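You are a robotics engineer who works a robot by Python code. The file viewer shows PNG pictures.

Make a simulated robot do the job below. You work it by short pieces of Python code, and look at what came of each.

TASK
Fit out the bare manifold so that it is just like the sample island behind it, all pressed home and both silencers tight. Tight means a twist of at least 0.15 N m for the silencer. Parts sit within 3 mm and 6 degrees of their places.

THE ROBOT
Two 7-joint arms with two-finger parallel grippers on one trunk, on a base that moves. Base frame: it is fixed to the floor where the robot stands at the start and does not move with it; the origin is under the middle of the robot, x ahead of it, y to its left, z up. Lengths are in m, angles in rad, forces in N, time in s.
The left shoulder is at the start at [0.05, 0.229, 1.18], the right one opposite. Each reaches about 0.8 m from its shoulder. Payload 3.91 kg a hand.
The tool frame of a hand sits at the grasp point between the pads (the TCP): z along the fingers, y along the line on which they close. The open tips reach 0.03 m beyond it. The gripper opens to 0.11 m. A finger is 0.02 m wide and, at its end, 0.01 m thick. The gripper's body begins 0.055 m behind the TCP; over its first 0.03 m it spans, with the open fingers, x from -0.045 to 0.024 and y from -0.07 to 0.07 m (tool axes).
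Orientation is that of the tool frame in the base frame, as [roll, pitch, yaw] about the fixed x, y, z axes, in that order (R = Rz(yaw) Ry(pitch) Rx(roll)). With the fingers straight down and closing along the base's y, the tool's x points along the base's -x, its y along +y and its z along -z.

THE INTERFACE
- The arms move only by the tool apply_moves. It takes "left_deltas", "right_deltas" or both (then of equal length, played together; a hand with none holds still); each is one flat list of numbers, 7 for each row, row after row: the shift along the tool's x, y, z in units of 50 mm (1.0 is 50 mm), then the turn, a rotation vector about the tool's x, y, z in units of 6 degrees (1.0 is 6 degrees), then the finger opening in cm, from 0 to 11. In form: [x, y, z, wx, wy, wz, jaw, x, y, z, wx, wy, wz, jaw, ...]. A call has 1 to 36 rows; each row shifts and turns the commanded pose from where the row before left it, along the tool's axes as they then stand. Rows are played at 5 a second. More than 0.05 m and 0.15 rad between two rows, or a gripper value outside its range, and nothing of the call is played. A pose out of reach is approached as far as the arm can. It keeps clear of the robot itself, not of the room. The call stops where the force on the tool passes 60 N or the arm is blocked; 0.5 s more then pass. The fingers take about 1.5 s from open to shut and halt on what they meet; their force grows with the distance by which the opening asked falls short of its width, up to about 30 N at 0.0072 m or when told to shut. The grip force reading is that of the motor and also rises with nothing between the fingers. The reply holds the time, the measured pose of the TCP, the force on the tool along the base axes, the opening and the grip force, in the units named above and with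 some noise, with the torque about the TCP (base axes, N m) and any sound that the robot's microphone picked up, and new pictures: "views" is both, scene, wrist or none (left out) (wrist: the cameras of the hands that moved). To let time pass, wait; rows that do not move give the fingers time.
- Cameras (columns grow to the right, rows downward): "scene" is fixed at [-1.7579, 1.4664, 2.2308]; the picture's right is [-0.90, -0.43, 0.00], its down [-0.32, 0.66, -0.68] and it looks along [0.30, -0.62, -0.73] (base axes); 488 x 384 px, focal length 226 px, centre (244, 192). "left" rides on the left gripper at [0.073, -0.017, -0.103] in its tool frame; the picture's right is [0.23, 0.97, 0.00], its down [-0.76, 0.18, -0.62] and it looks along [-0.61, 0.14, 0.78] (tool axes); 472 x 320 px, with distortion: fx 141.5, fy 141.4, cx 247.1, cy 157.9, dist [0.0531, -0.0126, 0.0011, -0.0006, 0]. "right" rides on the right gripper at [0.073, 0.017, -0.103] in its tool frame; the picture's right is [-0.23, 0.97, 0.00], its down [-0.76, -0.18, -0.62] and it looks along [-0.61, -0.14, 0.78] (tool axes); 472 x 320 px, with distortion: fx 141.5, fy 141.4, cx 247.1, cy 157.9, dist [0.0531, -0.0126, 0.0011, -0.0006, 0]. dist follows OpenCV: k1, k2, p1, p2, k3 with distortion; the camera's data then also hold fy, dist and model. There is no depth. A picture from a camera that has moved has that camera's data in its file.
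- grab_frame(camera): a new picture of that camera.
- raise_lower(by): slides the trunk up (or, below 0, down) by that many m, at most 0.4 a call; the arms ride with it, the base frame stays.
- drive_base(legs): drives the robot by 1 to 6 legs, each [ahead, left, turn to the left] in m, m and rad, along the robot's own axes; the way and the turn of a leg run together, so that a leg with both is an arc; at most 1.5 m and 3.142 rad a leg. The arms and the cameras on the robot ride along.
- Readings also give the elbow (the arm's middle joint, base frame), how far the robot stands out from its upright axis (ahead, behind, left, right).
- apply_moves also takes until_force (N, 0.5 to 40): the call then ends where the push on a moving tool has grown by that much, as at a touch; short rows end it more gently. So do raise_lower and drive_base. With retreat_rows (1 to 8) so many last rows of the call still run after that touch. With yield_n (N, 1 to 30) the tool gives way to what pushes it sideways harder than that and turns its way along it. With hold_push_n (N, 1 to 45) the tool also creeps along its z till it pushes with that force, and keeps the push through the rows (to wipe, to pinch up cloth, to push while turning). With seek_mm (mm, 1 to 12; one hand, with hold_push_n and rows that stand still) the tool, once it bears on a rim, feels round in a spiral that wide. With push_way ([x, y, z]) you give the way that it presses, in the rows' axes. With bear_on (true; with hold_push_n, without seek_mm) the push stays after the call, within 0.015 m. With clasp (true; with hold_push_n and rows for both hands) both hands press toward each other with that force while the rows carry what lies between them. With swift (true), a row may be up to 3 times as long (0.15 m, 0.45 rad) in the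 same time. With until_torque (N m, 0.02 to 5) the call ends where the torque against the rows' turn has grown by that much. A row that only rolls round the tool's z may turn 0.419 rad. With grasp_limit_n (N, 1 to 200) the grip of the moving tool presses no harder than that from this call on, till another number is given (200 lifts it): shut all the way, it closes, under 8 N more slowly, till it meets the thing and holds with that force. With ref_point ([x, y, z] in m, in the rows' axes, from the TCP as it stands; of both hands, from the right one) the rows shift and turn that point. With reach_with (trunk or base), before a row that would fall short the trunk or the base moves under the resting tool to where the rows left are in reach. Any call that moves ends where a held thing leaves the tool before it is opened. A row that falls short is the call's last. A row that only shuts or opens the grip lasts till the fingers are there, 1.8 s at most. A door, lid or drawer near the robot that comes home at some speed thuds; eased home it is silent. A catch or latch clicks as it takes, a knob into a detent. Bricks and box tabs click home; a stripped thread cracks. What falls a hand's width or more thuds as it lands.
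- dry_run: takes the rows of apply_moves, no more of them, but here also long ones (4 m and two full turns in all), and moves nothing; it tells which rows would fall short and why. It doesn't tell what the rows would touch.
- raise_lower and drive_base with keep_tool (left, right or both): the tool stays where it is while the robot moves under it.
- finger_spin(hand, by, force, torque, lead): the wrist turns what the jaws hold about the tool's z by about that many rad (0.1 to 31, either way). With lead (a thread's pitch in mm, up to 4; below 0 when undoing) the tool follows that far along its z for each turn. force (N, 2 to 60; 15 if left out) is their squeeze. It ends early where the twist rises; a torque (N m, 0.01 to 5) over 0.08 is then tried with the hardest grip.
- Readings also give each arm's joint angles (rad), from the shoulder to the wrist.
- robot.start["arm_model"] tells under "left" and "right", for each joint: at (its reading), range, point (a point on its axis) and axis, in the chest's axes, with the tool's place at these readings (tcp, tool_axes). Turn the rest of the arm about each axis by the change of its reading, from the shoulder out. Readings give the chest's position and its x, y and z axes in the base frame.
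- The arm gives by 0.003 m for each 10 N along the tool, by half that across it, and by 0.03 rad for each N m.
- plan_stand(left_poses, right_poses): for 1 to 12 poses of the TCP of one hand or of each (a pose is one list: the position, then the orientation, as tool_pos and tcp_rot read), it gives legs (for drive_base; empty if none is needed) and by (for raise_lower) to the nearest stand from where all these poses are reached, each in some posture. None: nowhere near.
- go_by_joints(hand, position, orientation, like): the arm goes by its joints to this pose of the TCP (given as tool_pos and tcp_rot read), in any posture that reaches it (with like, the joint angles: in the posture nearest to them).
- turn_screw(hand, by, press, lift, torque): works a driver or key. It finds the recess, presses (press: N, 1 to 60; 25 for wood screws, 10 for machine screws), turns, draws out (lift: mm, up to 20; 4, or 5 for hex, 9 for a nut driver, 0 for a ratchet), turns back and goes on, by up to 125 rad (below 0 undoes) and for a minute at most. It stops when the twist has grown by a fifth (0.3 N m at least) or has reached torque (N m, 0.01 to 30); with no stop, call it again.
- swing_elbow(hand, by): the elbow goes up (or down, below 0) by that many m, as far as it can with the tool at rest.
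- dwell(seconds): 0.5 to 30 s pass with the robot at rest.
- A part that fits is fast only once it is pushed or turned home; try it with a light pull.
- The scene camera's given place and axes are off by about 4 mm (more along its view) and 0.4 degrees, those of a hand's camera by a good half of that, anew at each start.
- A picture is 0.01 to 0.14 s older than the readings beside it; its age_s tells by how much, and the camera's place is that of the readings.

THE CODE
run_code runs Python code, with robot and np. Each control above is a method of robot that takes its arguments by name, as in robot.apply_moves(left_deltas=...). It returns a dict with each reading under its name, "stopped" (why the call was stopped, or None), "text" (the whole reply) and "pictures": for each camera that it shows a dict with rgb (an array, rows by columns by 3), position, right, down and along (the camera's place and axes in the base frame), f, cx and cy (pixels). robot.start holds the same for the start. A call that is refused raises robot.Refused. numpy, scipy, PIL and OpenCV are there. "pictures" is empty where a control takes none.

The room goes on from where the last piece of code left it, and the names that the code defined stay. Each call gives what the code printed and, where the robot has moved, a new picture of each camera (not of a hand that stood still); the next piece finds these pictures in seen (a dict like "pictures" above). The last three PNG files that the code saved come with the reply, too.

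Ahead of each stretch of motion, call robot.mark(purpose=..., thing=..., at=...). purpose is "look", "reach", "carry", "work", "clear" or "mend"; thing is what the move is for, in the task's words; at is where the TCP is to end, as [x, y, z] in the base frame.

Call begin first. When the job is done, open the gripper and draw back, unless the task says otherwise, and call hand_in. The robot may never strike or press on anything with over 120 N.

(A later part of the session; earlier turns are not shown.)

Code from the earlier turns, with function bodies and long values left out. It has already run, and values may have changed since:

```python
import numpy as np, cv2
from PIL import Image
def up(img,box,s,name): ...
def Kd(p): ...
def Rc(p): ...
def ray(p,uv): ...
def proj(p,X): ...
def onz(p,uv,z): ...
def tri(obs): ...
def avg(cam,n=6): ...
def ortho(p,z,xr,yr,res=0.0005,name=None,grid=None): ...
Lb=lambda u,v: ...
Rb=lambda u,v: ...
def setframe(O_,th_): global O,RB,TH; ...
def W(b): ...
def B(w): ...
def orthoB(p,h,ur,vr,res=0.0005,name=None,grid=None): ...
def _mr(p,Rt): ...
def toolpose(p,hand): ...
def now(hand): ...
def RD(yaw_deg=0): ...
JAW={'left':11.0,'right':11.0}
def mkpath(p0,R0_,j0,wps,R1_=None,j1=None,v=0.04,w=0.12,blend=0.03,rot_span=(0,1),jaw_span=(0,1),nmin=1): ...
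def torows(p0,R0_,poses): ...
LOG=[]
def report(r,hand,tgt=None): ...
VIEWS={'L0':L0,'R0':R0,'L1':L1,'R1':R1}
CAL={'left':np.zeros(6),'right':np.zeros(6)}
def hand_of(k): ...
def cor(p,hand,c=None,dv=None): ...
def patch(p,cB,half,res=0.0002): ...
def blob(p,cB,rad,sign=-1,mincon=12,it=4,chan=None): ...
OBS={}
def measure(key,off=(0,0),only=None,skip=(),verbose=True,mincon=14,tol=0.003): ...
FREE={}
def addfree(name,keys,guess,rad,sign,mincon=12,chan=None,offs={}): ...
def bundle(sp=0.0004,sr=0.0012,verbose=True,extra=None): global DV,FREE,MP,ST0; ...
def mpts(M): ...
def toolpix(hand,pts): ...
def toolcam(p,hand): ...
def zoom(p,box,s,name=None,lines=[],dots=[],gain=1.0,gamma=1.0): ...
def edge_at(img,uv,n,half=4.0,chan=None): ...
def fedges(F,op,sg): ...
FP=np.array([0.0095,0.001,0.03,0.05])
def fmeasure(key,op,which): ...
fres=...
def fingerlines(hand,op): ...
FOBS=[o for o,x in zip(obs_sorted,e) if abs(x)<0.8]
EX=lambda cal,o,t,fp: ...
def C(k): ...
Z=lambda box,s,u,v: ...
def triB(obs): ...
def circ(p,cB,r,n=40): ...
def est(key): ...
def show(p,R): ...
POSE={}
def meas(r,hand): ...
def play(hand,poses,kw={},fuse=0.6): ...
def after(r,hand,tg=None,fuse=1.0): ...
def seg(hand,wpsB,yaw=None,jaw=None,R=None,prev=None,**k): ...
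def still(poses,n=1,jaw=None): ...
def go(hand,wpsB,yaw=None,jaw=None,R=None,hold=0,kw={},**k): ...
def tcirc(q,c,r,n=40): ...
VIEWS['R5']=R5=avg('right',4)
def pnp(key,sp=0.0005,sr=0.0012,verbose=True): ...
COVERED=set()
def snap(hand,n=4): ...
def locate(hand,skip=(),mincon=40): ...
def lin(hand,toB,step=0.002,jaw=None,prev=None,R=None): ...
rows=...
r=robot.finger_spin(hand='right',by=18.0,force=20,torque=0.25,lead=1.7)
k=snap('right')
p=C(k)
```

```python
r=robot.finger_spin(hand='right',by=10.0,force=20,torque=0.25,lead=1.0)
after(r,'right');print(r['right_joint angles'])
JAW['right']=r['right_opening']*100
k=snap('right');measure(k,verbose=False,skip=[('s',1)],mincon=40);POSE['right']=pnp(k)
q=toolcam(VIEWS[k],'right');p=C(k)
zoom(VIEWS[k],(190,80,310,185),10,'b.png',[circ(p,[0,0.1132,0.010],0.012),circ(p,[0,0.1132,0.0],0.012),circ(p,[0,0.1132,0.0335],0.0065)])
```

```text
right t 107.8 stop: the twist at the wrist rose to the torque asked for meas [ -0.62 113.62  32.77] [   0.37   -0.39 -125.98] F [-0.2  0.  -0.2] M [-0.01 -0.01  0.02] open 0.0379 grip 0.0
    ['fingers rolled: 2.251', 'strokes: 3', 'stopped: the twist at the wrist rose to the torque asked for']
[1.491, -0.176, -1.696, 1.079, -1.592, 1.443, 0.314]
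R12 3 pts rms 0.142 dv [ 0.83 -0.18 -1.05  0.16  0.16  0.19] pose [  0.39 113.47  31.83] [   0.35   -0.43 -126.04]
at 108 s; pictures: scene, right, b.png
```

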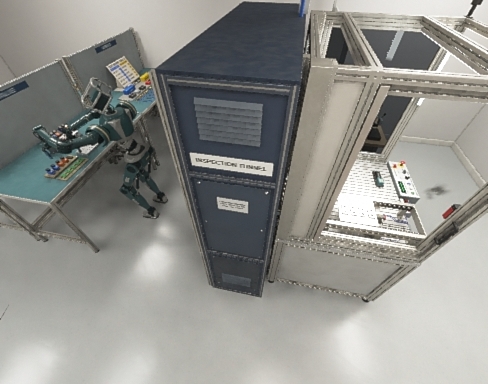

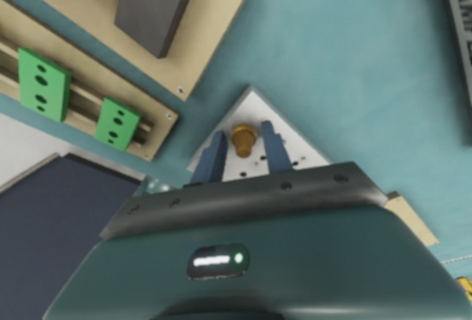

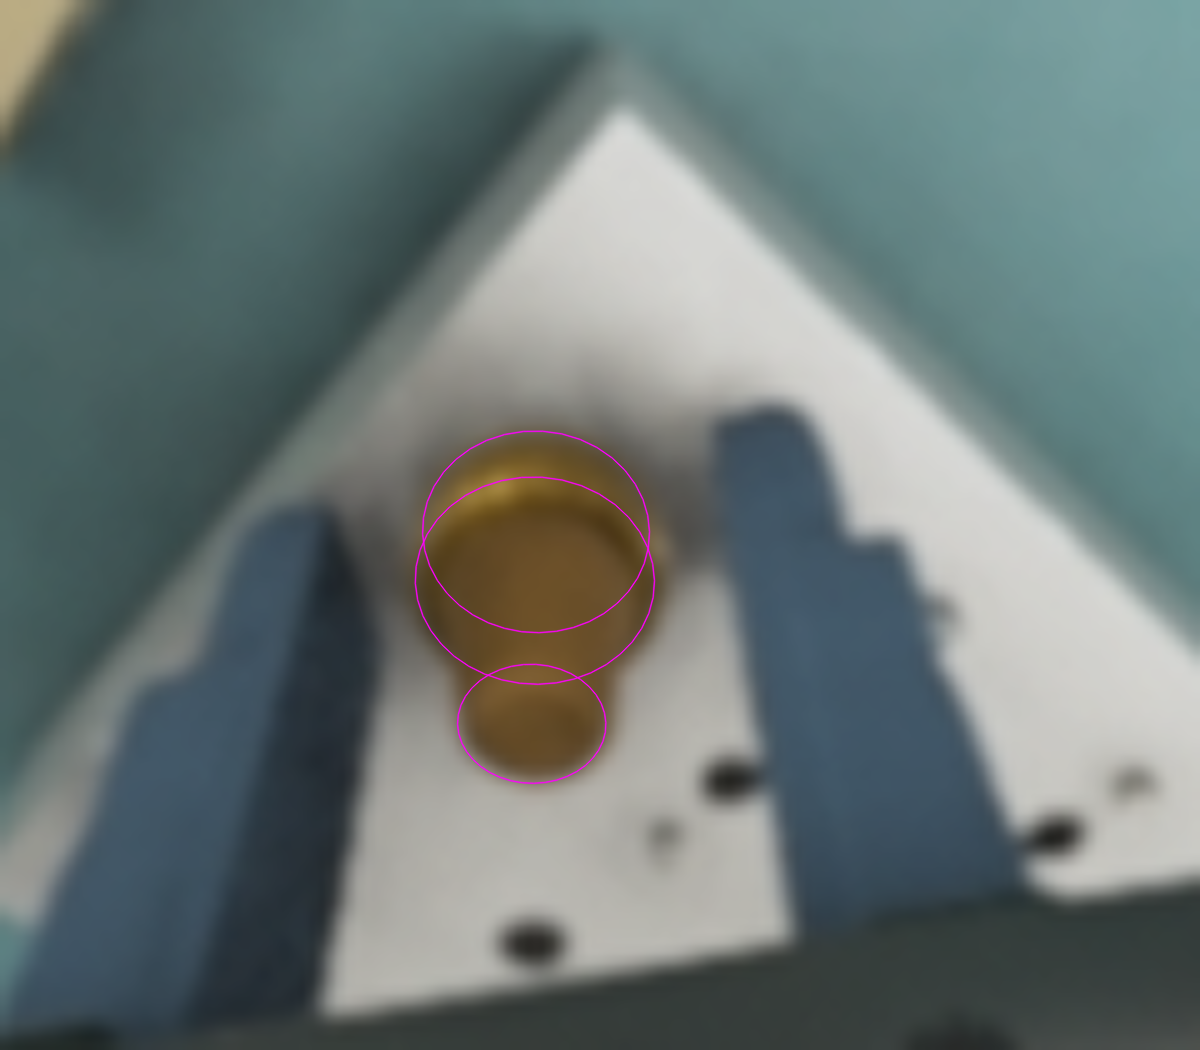

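```python
COVERED|={('s',1)}
SB=[0.0342,-0.380]
robot.mark(purpose='clear',thing='silencer',at=list(W([0,0.113,0.075])))
ps=seg('right',[[0.0,0.1132,0.078]],v=0.03)
r=play('right',ps,kw=dict(views='none'))
robot.mark(purpose='reach',thing='second silencer',at=list(W(SB+[0.016])))
ps=seg('right',[[0.0,0.1,0.10],SB+[0.10],SB+[0.056]],yaw=0,jaw=3.6,v=0.045,w=0.14,blend=0.04)
ps=seg('right',[SB+[0.020]],prev=ps,v=0.018)
print(len(ps))
r=play('right',ps)
k=snap('right');OBS[k]={}
addfree(('w',2,0),[k],FREE[('w',2,0)],0.012,1,chan=[0,0,1])
addfree(('t',0),[k],FREE[('t',0)],0.004,-1,mincon=8)
addfree(('h',0),[k],[0.0342,-0.260,-0.017],0.008,-1,mincon=8)
addfree(('t',1),['R3','R4',k],[0.0677,-0.4576,-0.017],0.004,-1,mincon=8)
p=C(k)
zoom(VIEWS[k],(190,90,310,185),10,'b.png',[circ(p,SB+[-0.007],0.012),circ(p,SB+[0.0165],0.0065)])
```

```text
right t 108.9 stop: None meas [ -0.69 112.21  79.28] [   0.43   -0.33 -125.99] F [-0.2 -0.1 -0.1] M [-0.   -0.04 -0.01] open 0.0379 grip 0.1
   err [-0.69 -0.99  1.28]
    ["right joints allow a turn about the tool's z of: [2.618, -3.316]"]
28
right t 115.0 stop: None meas [  34.3  -379.21   20.77] [-0.02  0.02  0.19] F [ 0.6 -0.2 -0.5] M [-0.   -0.01  0.01] open 0.037 grip 0.0
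   err [0.1  0.79 0.77]
    ["right joints allow a turn about the tool's z of: [5.585, -0.175]"]
('w', 2, 0) R13 none
('t', 0) R13 [  65.4 -183.8  -15.7] 39 2.5
('h', 0) R13 [  33.4 -260.1  -17. ] 160 9.3
('t', 1) R3 [  65.9 -457.2  -17. ] 16 4.5
('t', 1) R4 [  68.1 -458.3  -17. ] 30 4.3
('t', 1) R13 [  66.6 -457.8  -17. ] 23 3.7
at 115 s; pictures: scene, right, b.png
```

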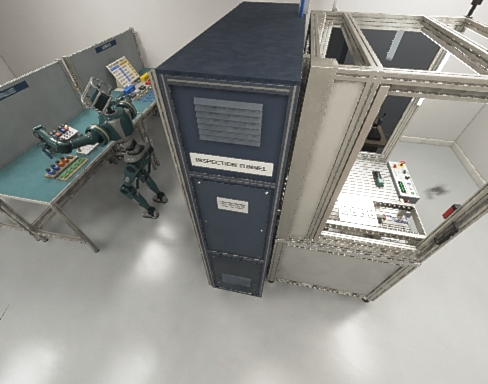

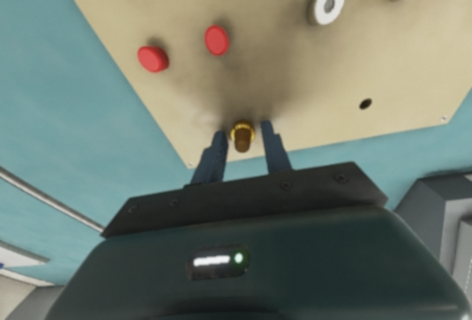

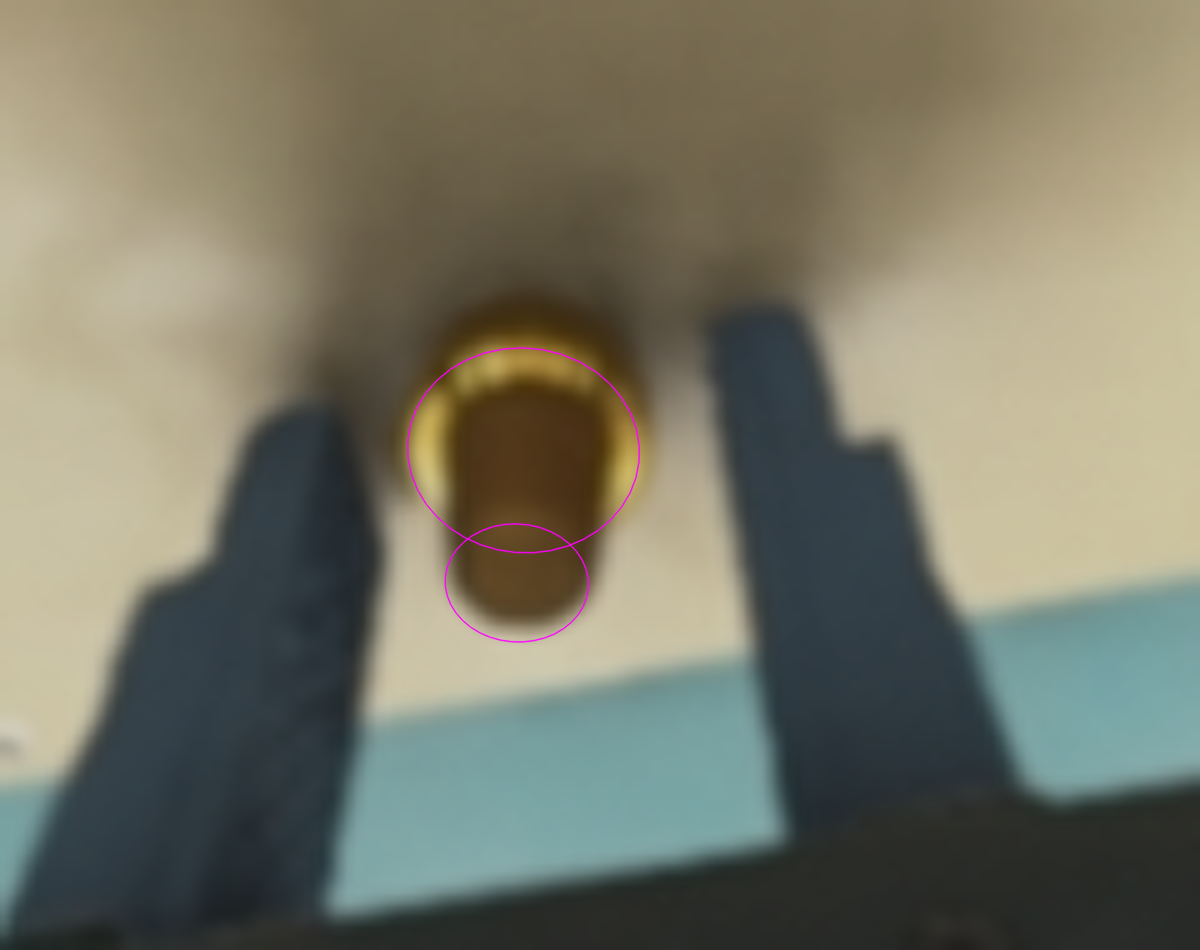

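```python
POSE['right']=est(k); print(show(*POSE['right']))
ps=seg('right',[[0.0329,-0.3797,0.016]],yaw=0,jaw=3.0,nmin=3)
ps=still(ps,1,jaw=0.0)
r=play('right',ps)
k=snap('right');q=toolcam(VIEWS[k],'right')
a=zoom(VIEWS[k],(210,105,280,170),10,None,[tcirc(q,[0,0,0.023],0.012),tcirc(q,[0,0,-0.001],0.0065)])
b=zoom(R5,(210,105,280,170),10,None,[tcirc(q,[0,0,0.023],0.012),tcirc(q,[0,0,-0.001],0.0065)])
Image.fromarray(np.hstack([a,b])).save('a.png')
```

```text
(array([  34.37, -378.48,   20.7 ]), array([0.  , 0.04, 0.12]))
right t 116.2 stop: None meas [  34.27 -380.39   16.07] [ 0.01 -0.02  0.22] F [ 0.3 -0.9 -0.2] M [-0.02 -0.05  0.01] open 0.0239 grip 29.9
   err [ 1.37 -0.69  0.07]
    ["right joints allow a turn about the tool's z of: [5.585, -0.175]"]
at 116 s; pictures: scene, right, a.png
```

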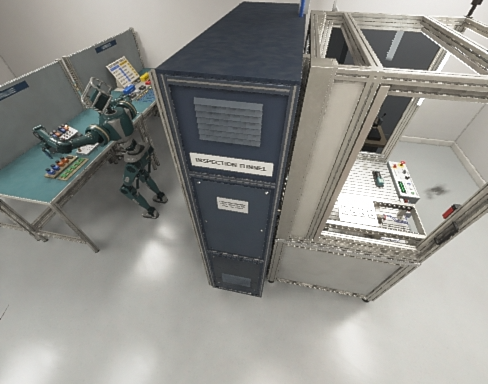

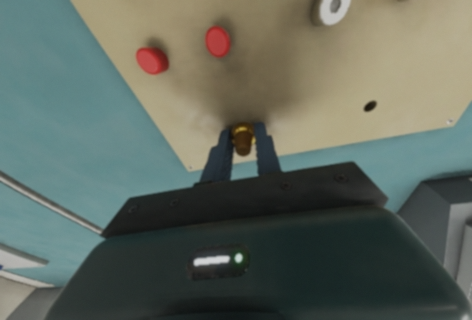

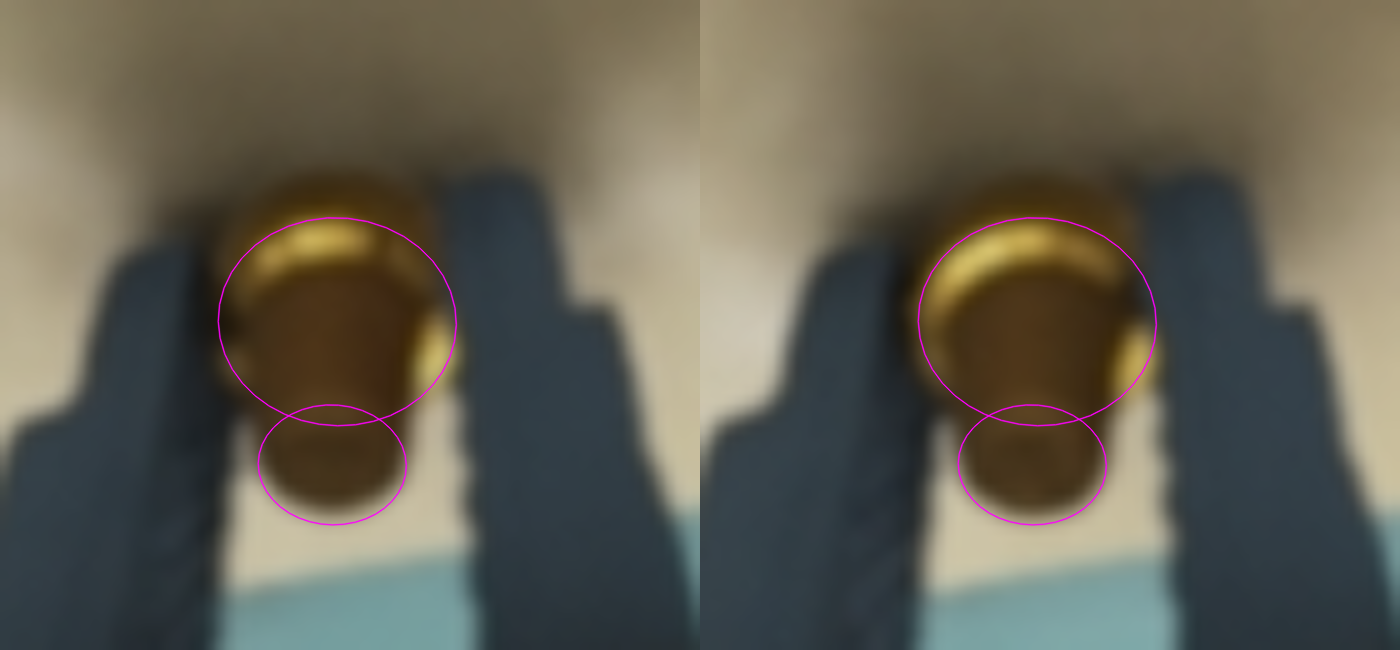

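```python
robot.mark(purpose='carry',thing='second silencer',at=list(W([0,-0.1132,0.039])))
c=B(POSE['right'][0])
ps=seg('right',[[c[0],c[1],0.036]],v=0.015,nmin=2)
ps=seg('right',[[c[0],c[1],0.075],[0.0,-0.1132,0.075],[0.0003,-0.1132,0.048]],yaw=0,prev=ps,v=0.04,blend=0.035)
r=play('right',still(ps,1))
k=locate('right',skip=[('s',-1)])
```

```text
right t 119.4 stop: None meas [   0.94 -112.76   46.78] [-0.03  0.01  0.24] F [ 0.  -0.3 -0.8] M [-0.01  0.02 -0.05] open 0.0239 grip 30.0
   err [ 0.64  0.44 -1.22]
    ["right joints allow a turn about the tool's z of: [4.887, -0.873]"]
  drop [('f', 0)]
R15 13 pts rms 0.045 dv [-0.52 -0.55 -1.08 -0.23 -0.38  0.02] pose [   1.07 -113.44   46.25] [-0.05  0.    0.23]
at 119 s; pictures: scene, right
```

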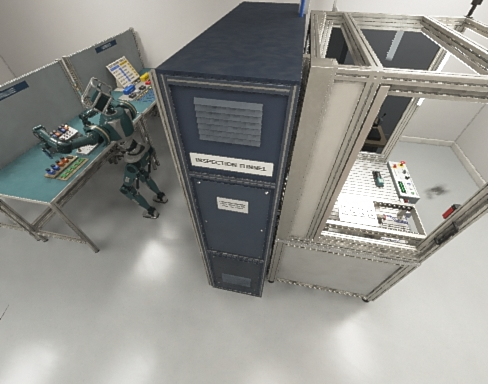

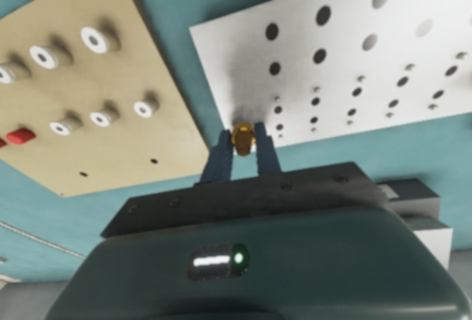

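```python
r=go('right',[[0.0001,-0.1132,0.0425]],yaw=0,nmin=2,kw=dict(views='none'))
r=play('right',still([(*POSE['right'],0.0)],3),kw=dict(hold_push_n=4))
k=locate('right',skip=[('s',-1),('f',0)])
```

```text
right t 120.3 stop: None meas [   0.19 -113.94   43.4 ] [-0.03  0.01 -0.33] F [ 0.6  0.9 -1.1] M [ 0.    0.01 -0.01] open 0.0239 grip 30.2
   err [ 0.09 -0.74  0.9 ]
    ["right joints allow a turn about the tool's z of: [4.887, -0.873]"]
right t 121.2 stop: None meas [  -0.16 -112.77   39.46] [ 0.02 -0.05 -0.23] F [-0.5  2.   5. ] M [ 0.    0.08 -0.03] open 0.0239 grip 29.9
   err [-0.31  0.87 -3.58]
    ["right joints allow a turn about the tool's z of: [5.061, -0.873]"]
R16 12 pts rms 0.047 dv [ 0.09 -1.28 -0.58 -0.5  -0.49  0.48] pose [-9.0000e-02 -1.1304e+02  3.9100e+01] [ 0.03 -0.06 -0.17]
at 121 s; pictures: scene, right
```

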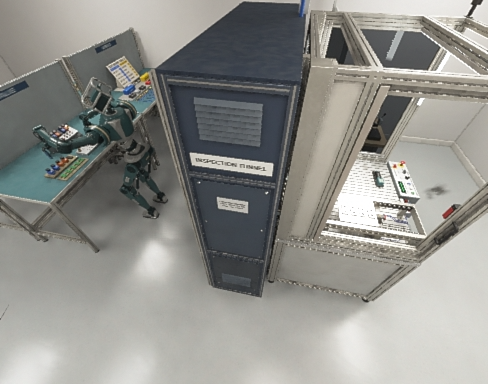

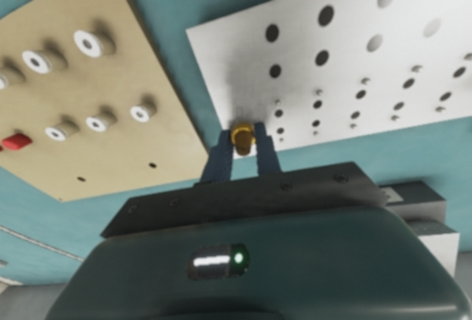

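```python
robot.mark(purpose='work',thing='second silencer',at=list(W([0,-0.1132,0.033])))
rows=[]
for a in [2,3.5]+[3.9]*8+[3.3,2]: rows+=[0,0,0,0,0,a,0]
r=robot.apply_moves(right_deltas=rows,hold_push_n=3,until_torque=0.15)
after(r,'right')
k=locate('right',skip=[('s',-1)])
hh=B(POSE['right'][0])[2]
if hh<0.0390 and not r['stopped']:
    r=robot.finger_spin(hand='right',by=26.0,force=20,torque=0.25,lead=1.5)
    after(r,'right');print(r['right_joint angles'])
    JAW['right']=r['right_opening']*100
    k=locate('right',skip=[('s',-1)]);p=C(k)
    zoom(VIEWS[k],(190,80,310,185),10,'b.png',[circ(p,[0,-0.1132,0.010],0.012),circ(p,[0,-0.1132,0.0],0.012),circ(p,[0,-0.1132,0.0335],0.0065)])
```

```text
right t 124.3 stop: None meas [  -0.23 -113.09   38.81] [ 5.0000e-02 -7.0000e-02  1.0775e+02] F [-3.5  1.6  2.6] M [-0.04 -0.03  0.06] open 0.0239 grip 30.0
    ["right joints allow a turn about the tool's z of: [0.524, -5.411]"]
  drop [('b', -2), ('n', -2)]
R17 2 pts rms 0.179 dv [ 0.31  0.23 -1.34 -0.41 -0.06 -0.18] pose [   0.28 -112.16   37.04] [ 1.000e-02 -0.000e+00  1.077e+02]
right t 189.1 stop: None meas [  -0.7  -113.95   34.33] [ 0.77 -0.33 97.08] F [-0.1  0.3 -0.4] M [ 0.   -0.03  0.  ] open 0.0379 grip 0.1
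    ['fingers rolled: 19.024', 'strokes: 7']
[1.136, 0.497, -1.204, 1.682, -1.922, 1.754, 2.527]
R18 1 pts rms 0.017 dv [-0.15 -0.33 -0.12 -0.08 -0.02  0.16] pose [   0.65 -114.57   34.5 ] [ 0.76 -0.31 97.08]
at 189 s; pictures: scene, right, b.png
```

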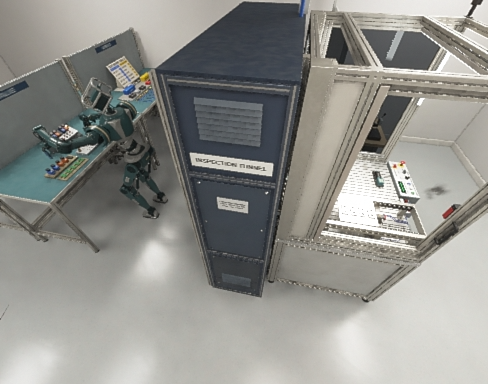

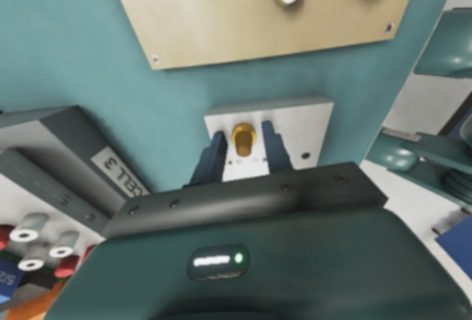

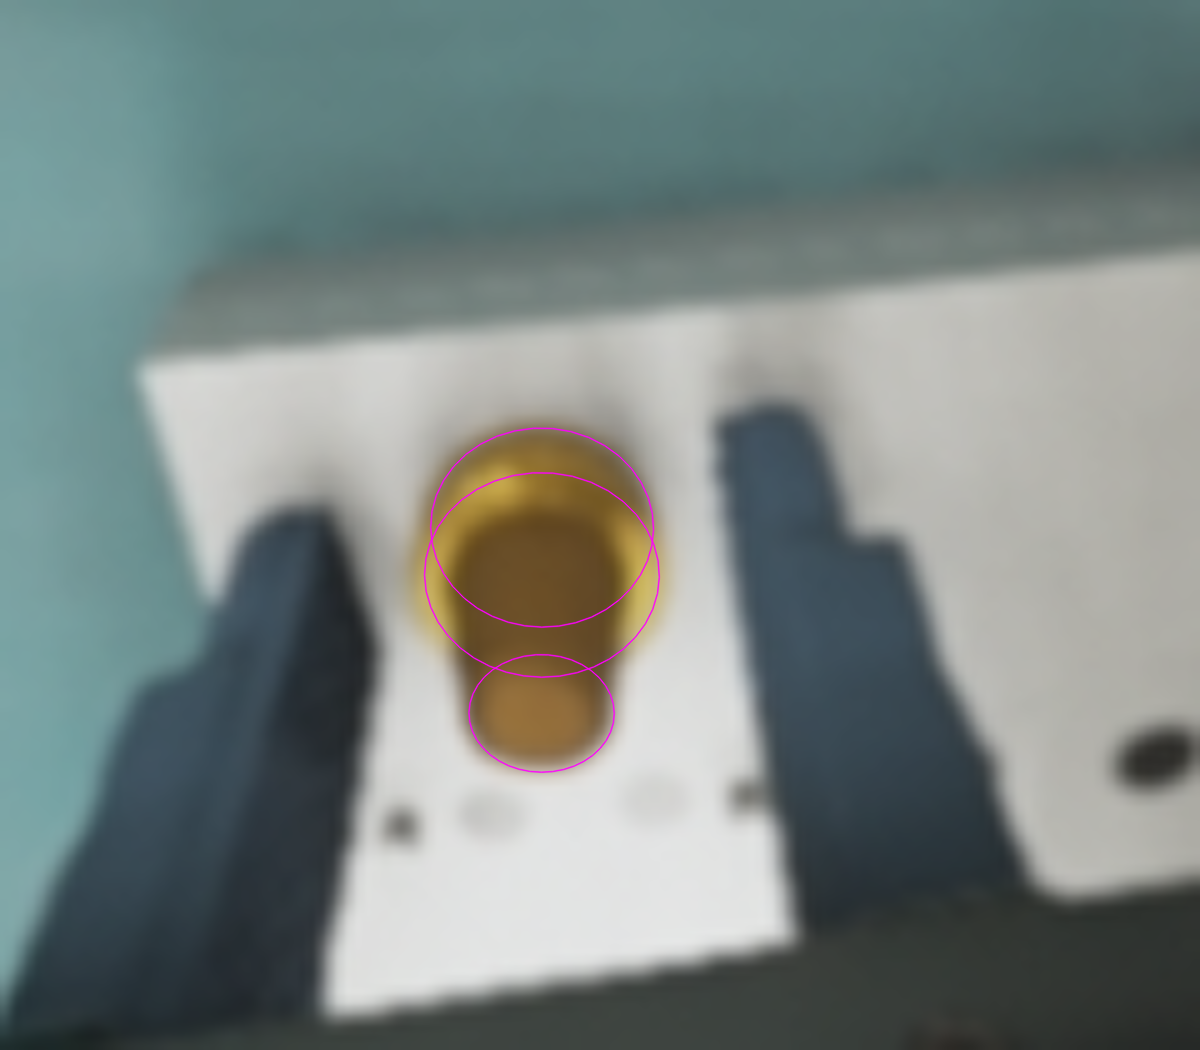

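```python
r=robot.finger_spin(hand='right',by=10.0,force=20,torque=0.25,lead=1.5)
after(r,'right');print(r['right_joint angles'])
JAW['right']=r['right_opening']*100
k=locate('right',skip=[('s',-1)]);p=C(k)
zoom(VIEWS[k],(190,80,310,185),10,'b.png',[circ(p,[0,-0.1132,0.010],0.012),circ(p,[0,-0.1132,0.0],0.012),circ(p,[0,-0.1132,0.0335],0.0065)])
zoom(VIEWS['R18'],(0,100,160,320),6,'a.png',gamma=0.8)
```

```text
right t 212.2 stop: the twist at the wrist rose to the torque asked for meas [  -0.96 -113.77   33.41] [  -0.27   -0.41 -151.43] F [ 0.1 -0.3 -0.4] M [-0.03  0.03 -0.01] open 0.0378 grip 0.0
    ['fingers rolled: 1.728', 'strokes: 3', 'stopped: the twist at the wrist rose to the torque asked for']
[1.25, 0.527, -1.36, 1.688, -1.833, 1.649, 0.616]
R19 17 pts rms 0.083 dv [ 0.59  0.61 -1.21 -0.99 -0.59  1.87] pose [   0.77 -113.08   32.67] [  -0.21   -0.37 -151.33]
at 212 s; pictures: scene, right, b.png, a.png
```

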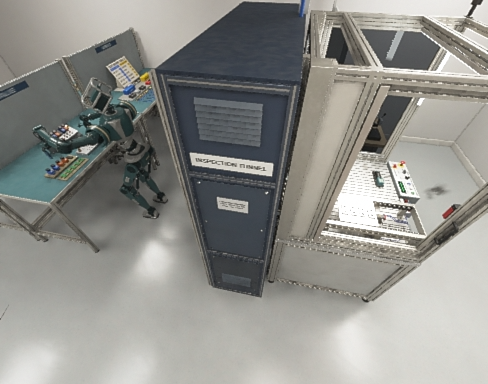

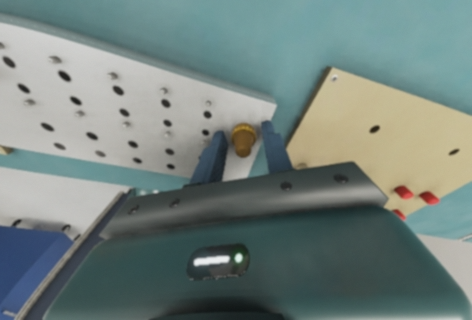

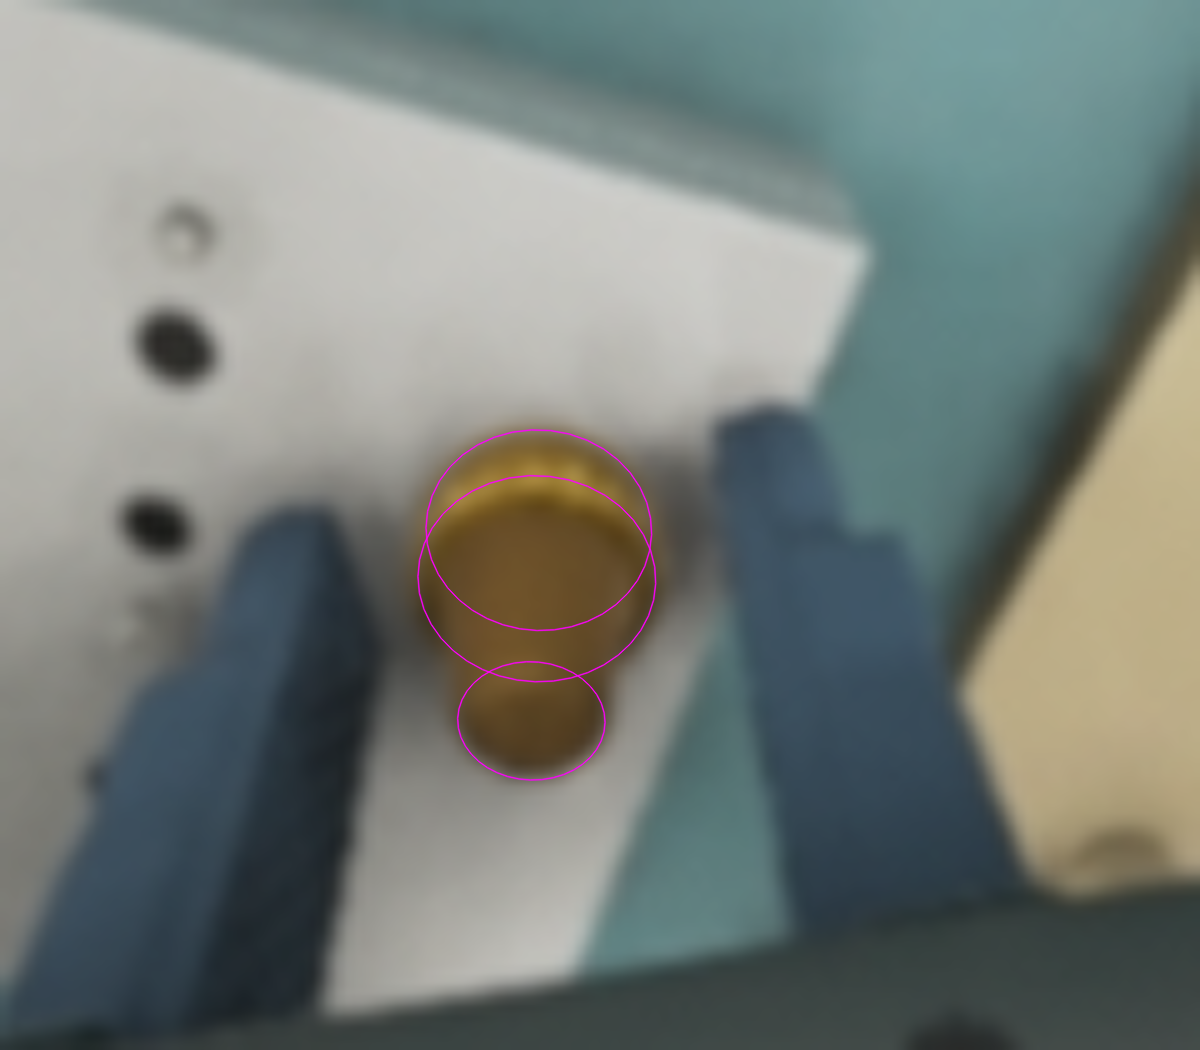

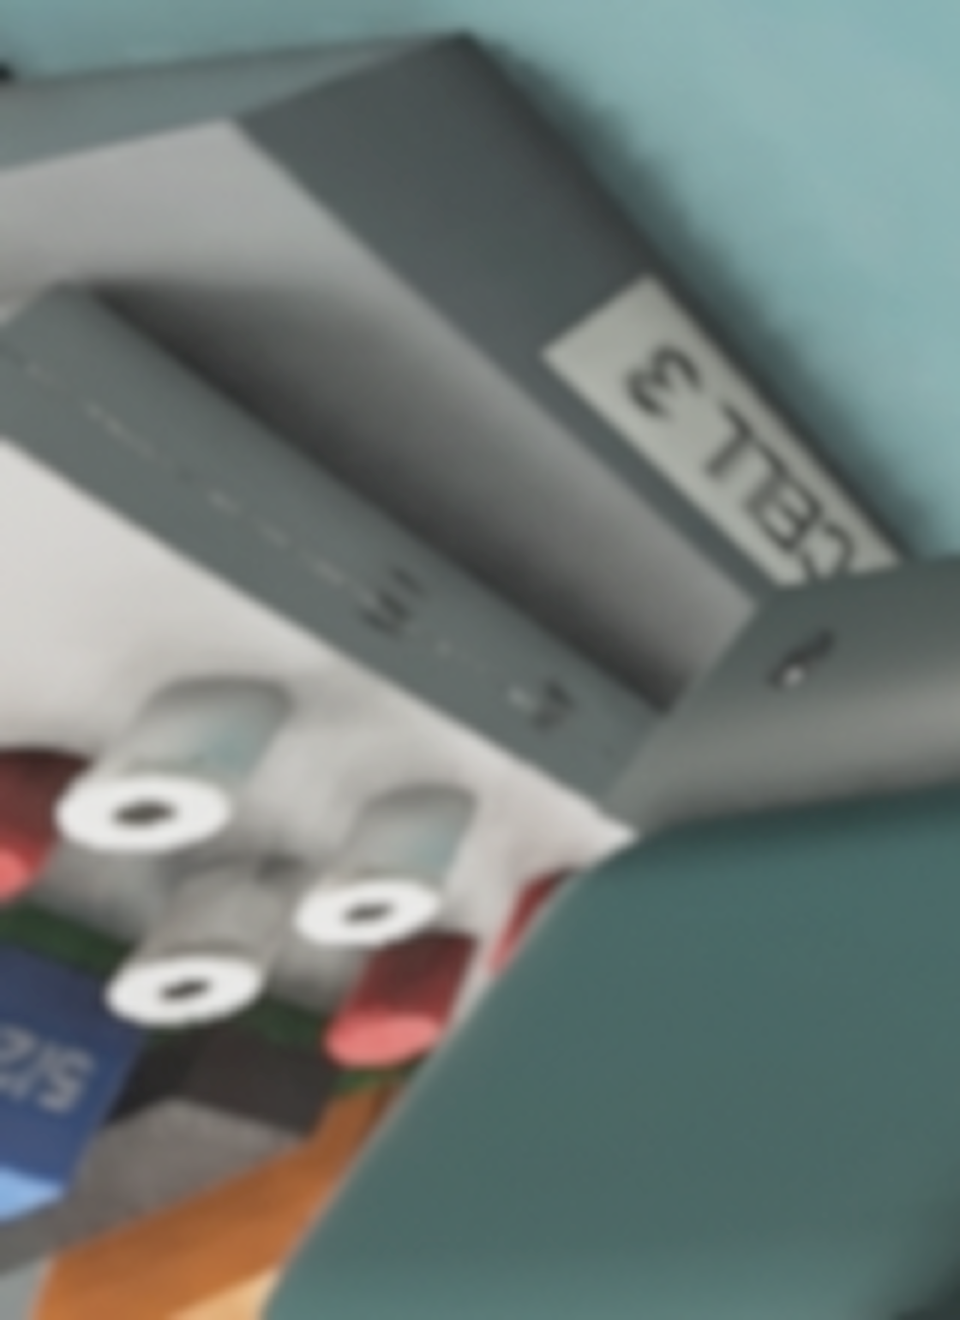

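```python
COVERED|={('s',-1)}
for kk in ['R13','R17','R18','R12']: OBS[kk]={}
det=bundle(sp=0.0005,extra=EX,verbose=False)
POSE['right']=est('R19');POSE['left']=est('L1')
robot.mark(purpose='clear',thing='second silencer',at=list(W([0,-0.1132,0.078])))
r=go('right',[[0.0005,-0.1132,0.078]],v=0.03,kw=dict(views='none'))
def play2(pl,pr,kw={}):
    n=max(len(pl),len(pr));pl=pl+[pl[-1]]*(n-len(pl));pr=pr+[pr[-1]]*(n-len(pr))
    r=robot.apply_moves(left_deltas=torows(*POSE['left'],pl),right_deltas=torows(*POSE['right'],pr),**kw)
    JAW['left'],JAW['right']=pl[-1][2],pr[-1][2]
    after(r,'left',pl[-1],0.6);after(r,'right',pr[-1],0.6);return r
pr=seg('right',[[0.0,-0.13,0.11],[-0.04,-0.31,0.11]],yaw=0,jaw=3.0,w=0.145)
pl=seg('left',[[-0.085,0.2155,0.12],[-0.085,0.2155,0.062]],yaw=-90,jaw=6.8,w=0.13,blend=0.05,nmin=len(pr),rot_span=(0,0.85))
print(len(pl),len(pr))
print(robot.dry_run(left_deltas=torows(*POSE['left'],pl))['text'])
robot.mark(purpose='reach',thing='gasket',at=list(W([-0.085,0.2155,0.062])))
r=play2(pl,pr)
print(r['left_joint angles'],r['left_elbow'])
kL=snap('left');kR=snap('right');print(kL,kR)
up(VIEWS[kL]['rgb'],(0,0,472,240),3,'a.png');up(VIEWS[kR]['rgb'],(0,0,472,240),3,'b.png')
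```

```text
right t 213.1 stop: None meas [  -1.42 -114.19   78.15] [  -0.22   -0.39 -151.38] F [ 0.5 -0.9 -0.3] M [0.01 0.01 0.  ] open 0.0378 grip 0.2
   err [-1.92 -0.99  0.15]
    ["right joints allow a turn about the tool's z of: [2.443, -3.665]"]
28 28
every row is in reach
left t 219.4 stop: None meas [-85.4  215.72  61.86] [ 2.000e-02 -7.000e-02 -9.009e+01] F [-0.1 -0.5  0.6] M [0.05 0.02 0.  ] open 0.0687 grip 0.0
   err [-0.4   0.22 -0.14]
    ["left joints allow a turn about the tool's z of: [2.443, -3.491]", "right joints allow a turn about the tool's z of: [5.236, -0.524]"]
right t 219.4 stop: None meas [ -40.45 -310.02  110.4 ] [0.09 0.03 0.19] F [-0.1 -0.3 -0.1] M [0.01 0.01 0.03] open 0.03 grip 0.1
   err [-0.45 -0.02  0.4 ]
    ["left joints allow a turn about the tool's z of: [2.443, -3.491]", "right joints allow a turn about the tool's z of: [5.236, -0.524]"]
[-0.876, 2.414, 0.583, 2.142, 1.799, -0.927, -0.487] [0.1461, 0.7954, 1.3158]
L20 R21
at 219 s; pictures: scene, right, left, a.png, b.png
```

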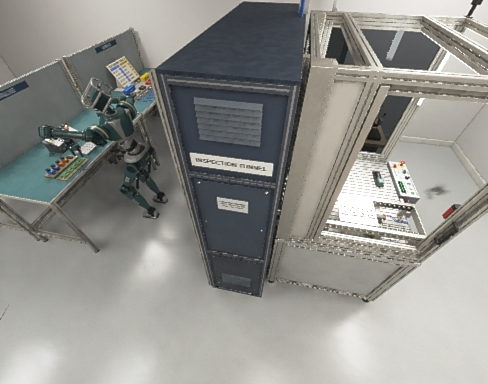

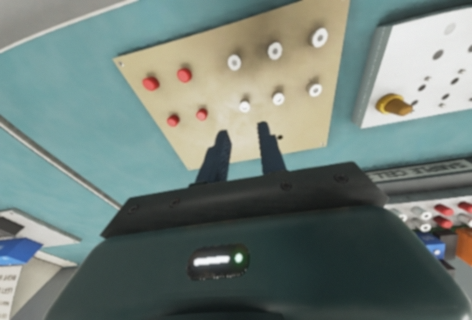

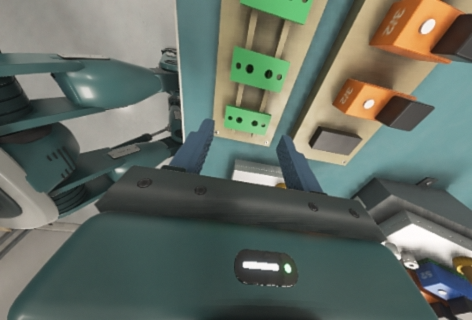

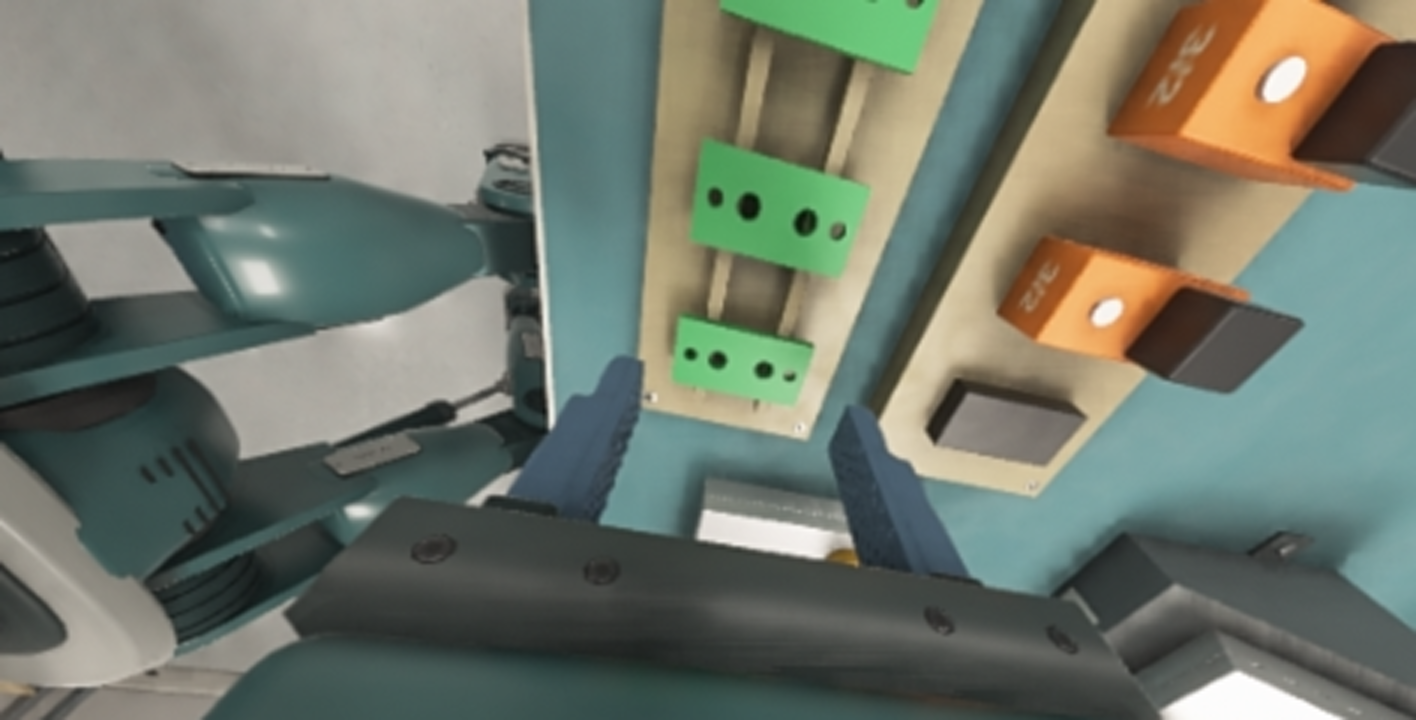

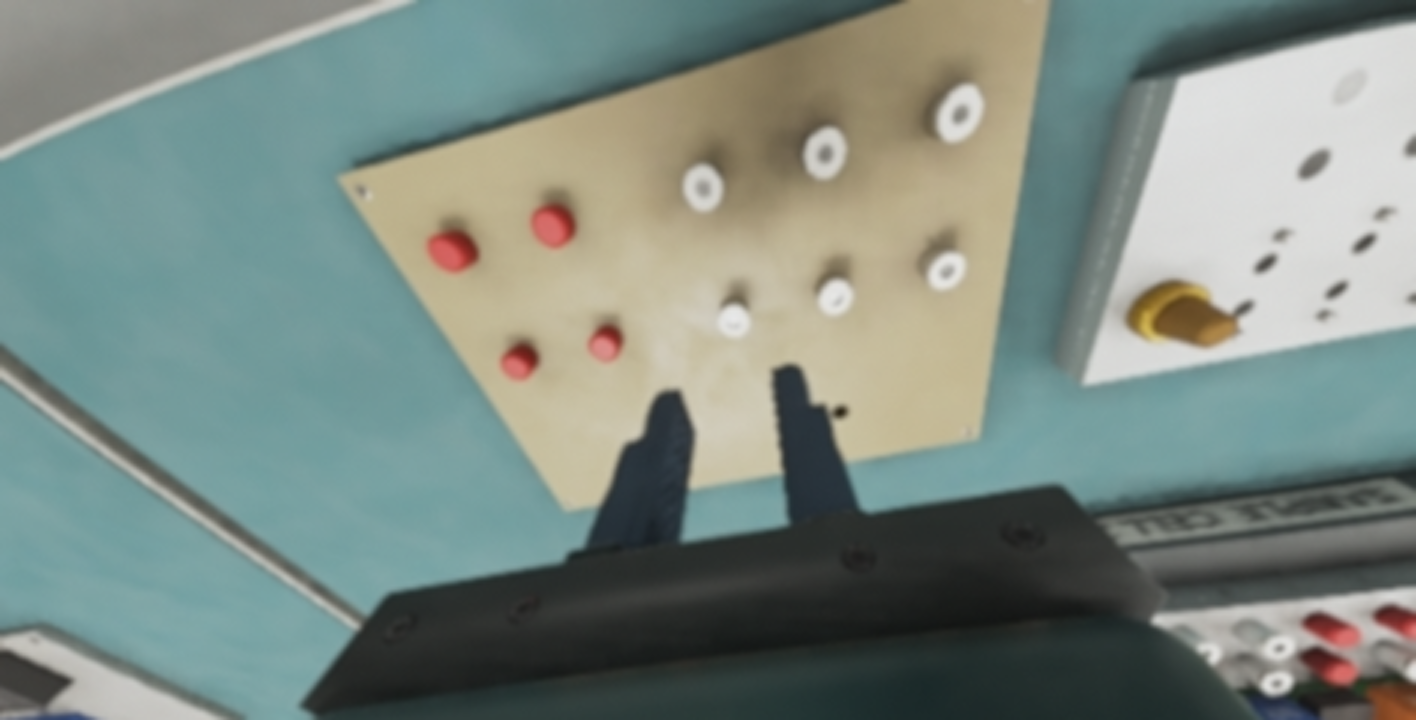

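```python
OBS[kL]={};OBS[kR]={}
for i in range(2):
    for j in range(2): addfree(('g',i,j),[kL],FREE[('g',i,j)],0.006,-1,chan=[0,1,0])
measure(kR,skip=COVERED|{('a',-2)},verbose=False,mincon=40)
FREE[('w',1,1)]=np.array([-0.095,-0.26,0]);FREE[('w',0,0)]=np.array([-0.040,-0.21,0])
for i in range(3):
    for j in range(2): addfree(('w',i,j),[kR],FREE[('w',i,j)],0.012,1,chan=[0,0,1])
addfree(('w',1,1),['L0','R1'],FREE[('w',1,1)],0.013,1,chan=[0,0,1])
fmeasure(kL,0.0687,{-1:['E1','E2','E3'],1:['E1','E2','E3']})
e=fres(CAL,FP); obs_sorted=[o for h in CAL for o in FOBS if hand_of(o[0])==h]
print(np.round([x for o,x in zip(obs_sorted,e) if o[0]==kL],2))
FOBS=[o for o,x in zip(obs_sorted,e) if abs(x)<0.8]
det=bundle(sp=0.0006,extra=EX)
for n,v in FREE.items(): print(n,(v*1000).round(1))
orthoB(C(kL),-0.0057,(-0.135,-0.035),(0.18,0.33),0.00015,'a.png',0.01)
zoom(VIEWS[kL],(205,35,305,150),11,'b.png')
```

```text
('g', 0, 0) L20 [-75.3 213.8  -6.1] 165 7.4
('g', 0, 1) L20 [-95.3 214.   -5.6] 165 7.2
('g', 1, 0) L20 [-75.3 269.   -5.9] 154 7.5
('g', 1, 1) L20 [-95.2 269.1  -5.5] 143 7.4
('w', 0, 0) R21 [ -41.8 -209.3    0. ] 100 14.7
('w', 0, 1) R21 [ -96.5 -209.1   -0.3] 115 14.7
('w', 1, 0) R21 [ -41.6 -259.    -1. ] 97 15.2
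('w', 1, 1) R21 [ -96.6 -259.1    0. ] 110 14.7
('w', 2, 0) R21 [-4.180e+01 -3.087e+02 -3.000e-01] 74 14.8
('w', 2, 1) R21 [-9.650e+01 -3.088e+02 -2.000e-01] 103 14.7
('w', 1, 1) L0 [ -96.4 -260.2    0. ] 100 15.9
('w', 1, 1) R1 [ -98.  -259.3    0. ] 68 15.0
[-0.12  0.1  -0.31 -0.15 -0.24 -0.06 -0.29 -0.38  0.55  0.18  0.4  -0.04
  0.35  0.59  0.06 -0.08 -0.14 -0.07 -0.16 -0.02  0.64 -0.26 -0.11 -0.04
  0.22 -0.15]
left [-0.05  0.27  1.88  0.78 -0.73  0.61] +- [0.21 0.19 0.22 1.06 1.49 1.01]
right [-2.27  2.76  1.58 -1.86 -2.85 -3.83] +- [0.12 0.12 0.19 0.49 0.63 0.79]
O [0.45757 0.44027 0.88888] shift [-0.13 -0.01  0.18] +- [0.2  0.19 0.29 0.8 ] 14.193 {'pitch': np.float64(36.99), 'a': np.float64(9.97), 'f': np.float64(-46.9), 'n': np.float64(-70.83), 's': np.float64(113.08), 'su': np.float64(-0.12)} st [-0.84 -0.72 -2.19]
L0 33 rms 0.057 [-0.24  0.06  0.12  0.78  0.28  0.2 ]
L1 29 rms 0.046 [ 0.66  0.56  0.45 -0.73 -0.63 -0.86]
R1 29 rms 0.069 [ 1.34  0.52  1.09  1.1  -1.95  0.43]
R0 22 rms 0.074 [ 0.26 -0.05 -1.42 -0.77 -0.33 -0.48]
R2 12 rms 0.056 [ 0.15 -0.14  0.19  0.03 -0.23 -0.65]
R3 5 rms 0.117 [-1.03  0.87  1.25  0.36 -0.08  1.55]
R4 3 rms 0.118 [-1.32 -0.06  0.04  0.02  0.54 -0.74]
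R6 15 rms 0.053 [ 0.74  0.09  0.63 -0.43  0.64 -1.1 ]
R7 15 rms 0.082 [-0.12  0.52 -0.5   1.01  1.25  0.28]
R8 16 rms 0.07 [ 0.31 -0.72  0.2  -1.02  1.51 -1.94]
R9 16 rms 0.066 [-1.26 -0.23 -0.34 -0.69  0.3   0.59]
R10 8 rms 0.076 [-0.35 -1.22  0.16  0.38 -0.4   1.68]
R11 14 rms 0.035 [-0.05 -0.32  0.16  0.42  0.12  1.13]
R15 13 rms 0.04 [-0.69 -0.32 -0.76  0.04 -0.37 -0.3 ]
R16 12 rms 0.043 [-0.07 -1.04 -0.25 -0.3  -0.43  0.2 ]
R19 17 rms 0.081 [ 0.17  0.76 -0.82 -0.8  -0.79  1.46]
L20 4 rms 0.023 [ 0.08  0.95 -0.43  0.18 -0.03  0.2 ]
R21 10 rms 0.041 [ 1.38 -0.36  0.16 -0.09 -0.77  0.35]
('g', 0, 0) [-75.1 215.   -6.1]
('g', 0, 1) [-95.  215.2  -5.4]
('g', 1, 0) [-75.1 270.   -5.8]
('g', 1, 1) [-94.9 270.1  -5.5]
('g', 2, 0) [-75.3 324.9  -5.3]
('g', 2, 1) [-95.1 324.9  -5.2]
('g', 3, 0) [-75.5 379.6  -4.9]
('g', 3, 1) [-95.3 379.6  -4.9]
('g', 4, 0) [-75.6 434.1  -4.8]
('g', 4, 1) [-95.4 434.3  -4.8]
('w', 0, 0) [ -40.  -209.9   -0.5]
('w', 0, 1) [ -95.  -209.8   -0.5]
('w', 1, 0) [ -40.  -259.7   -1. ]
('w', 1, 1) [ -95.  -259.8   -0.5]
('w', 2, 0) [-4.020e+01 -3.095e+02 -2.000e-01]
('w', 2, 1) [-9.490e+01 -3.096e+02 -2.000e-01]
('t', 0) [  70.6 -180.2  -21.6]
('h', 0) [  34.2 -260.   -17. ]
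('t', 1) [  66.1 -456.5  -16.6]
at 219 s; pictures: a.png, b.png
```

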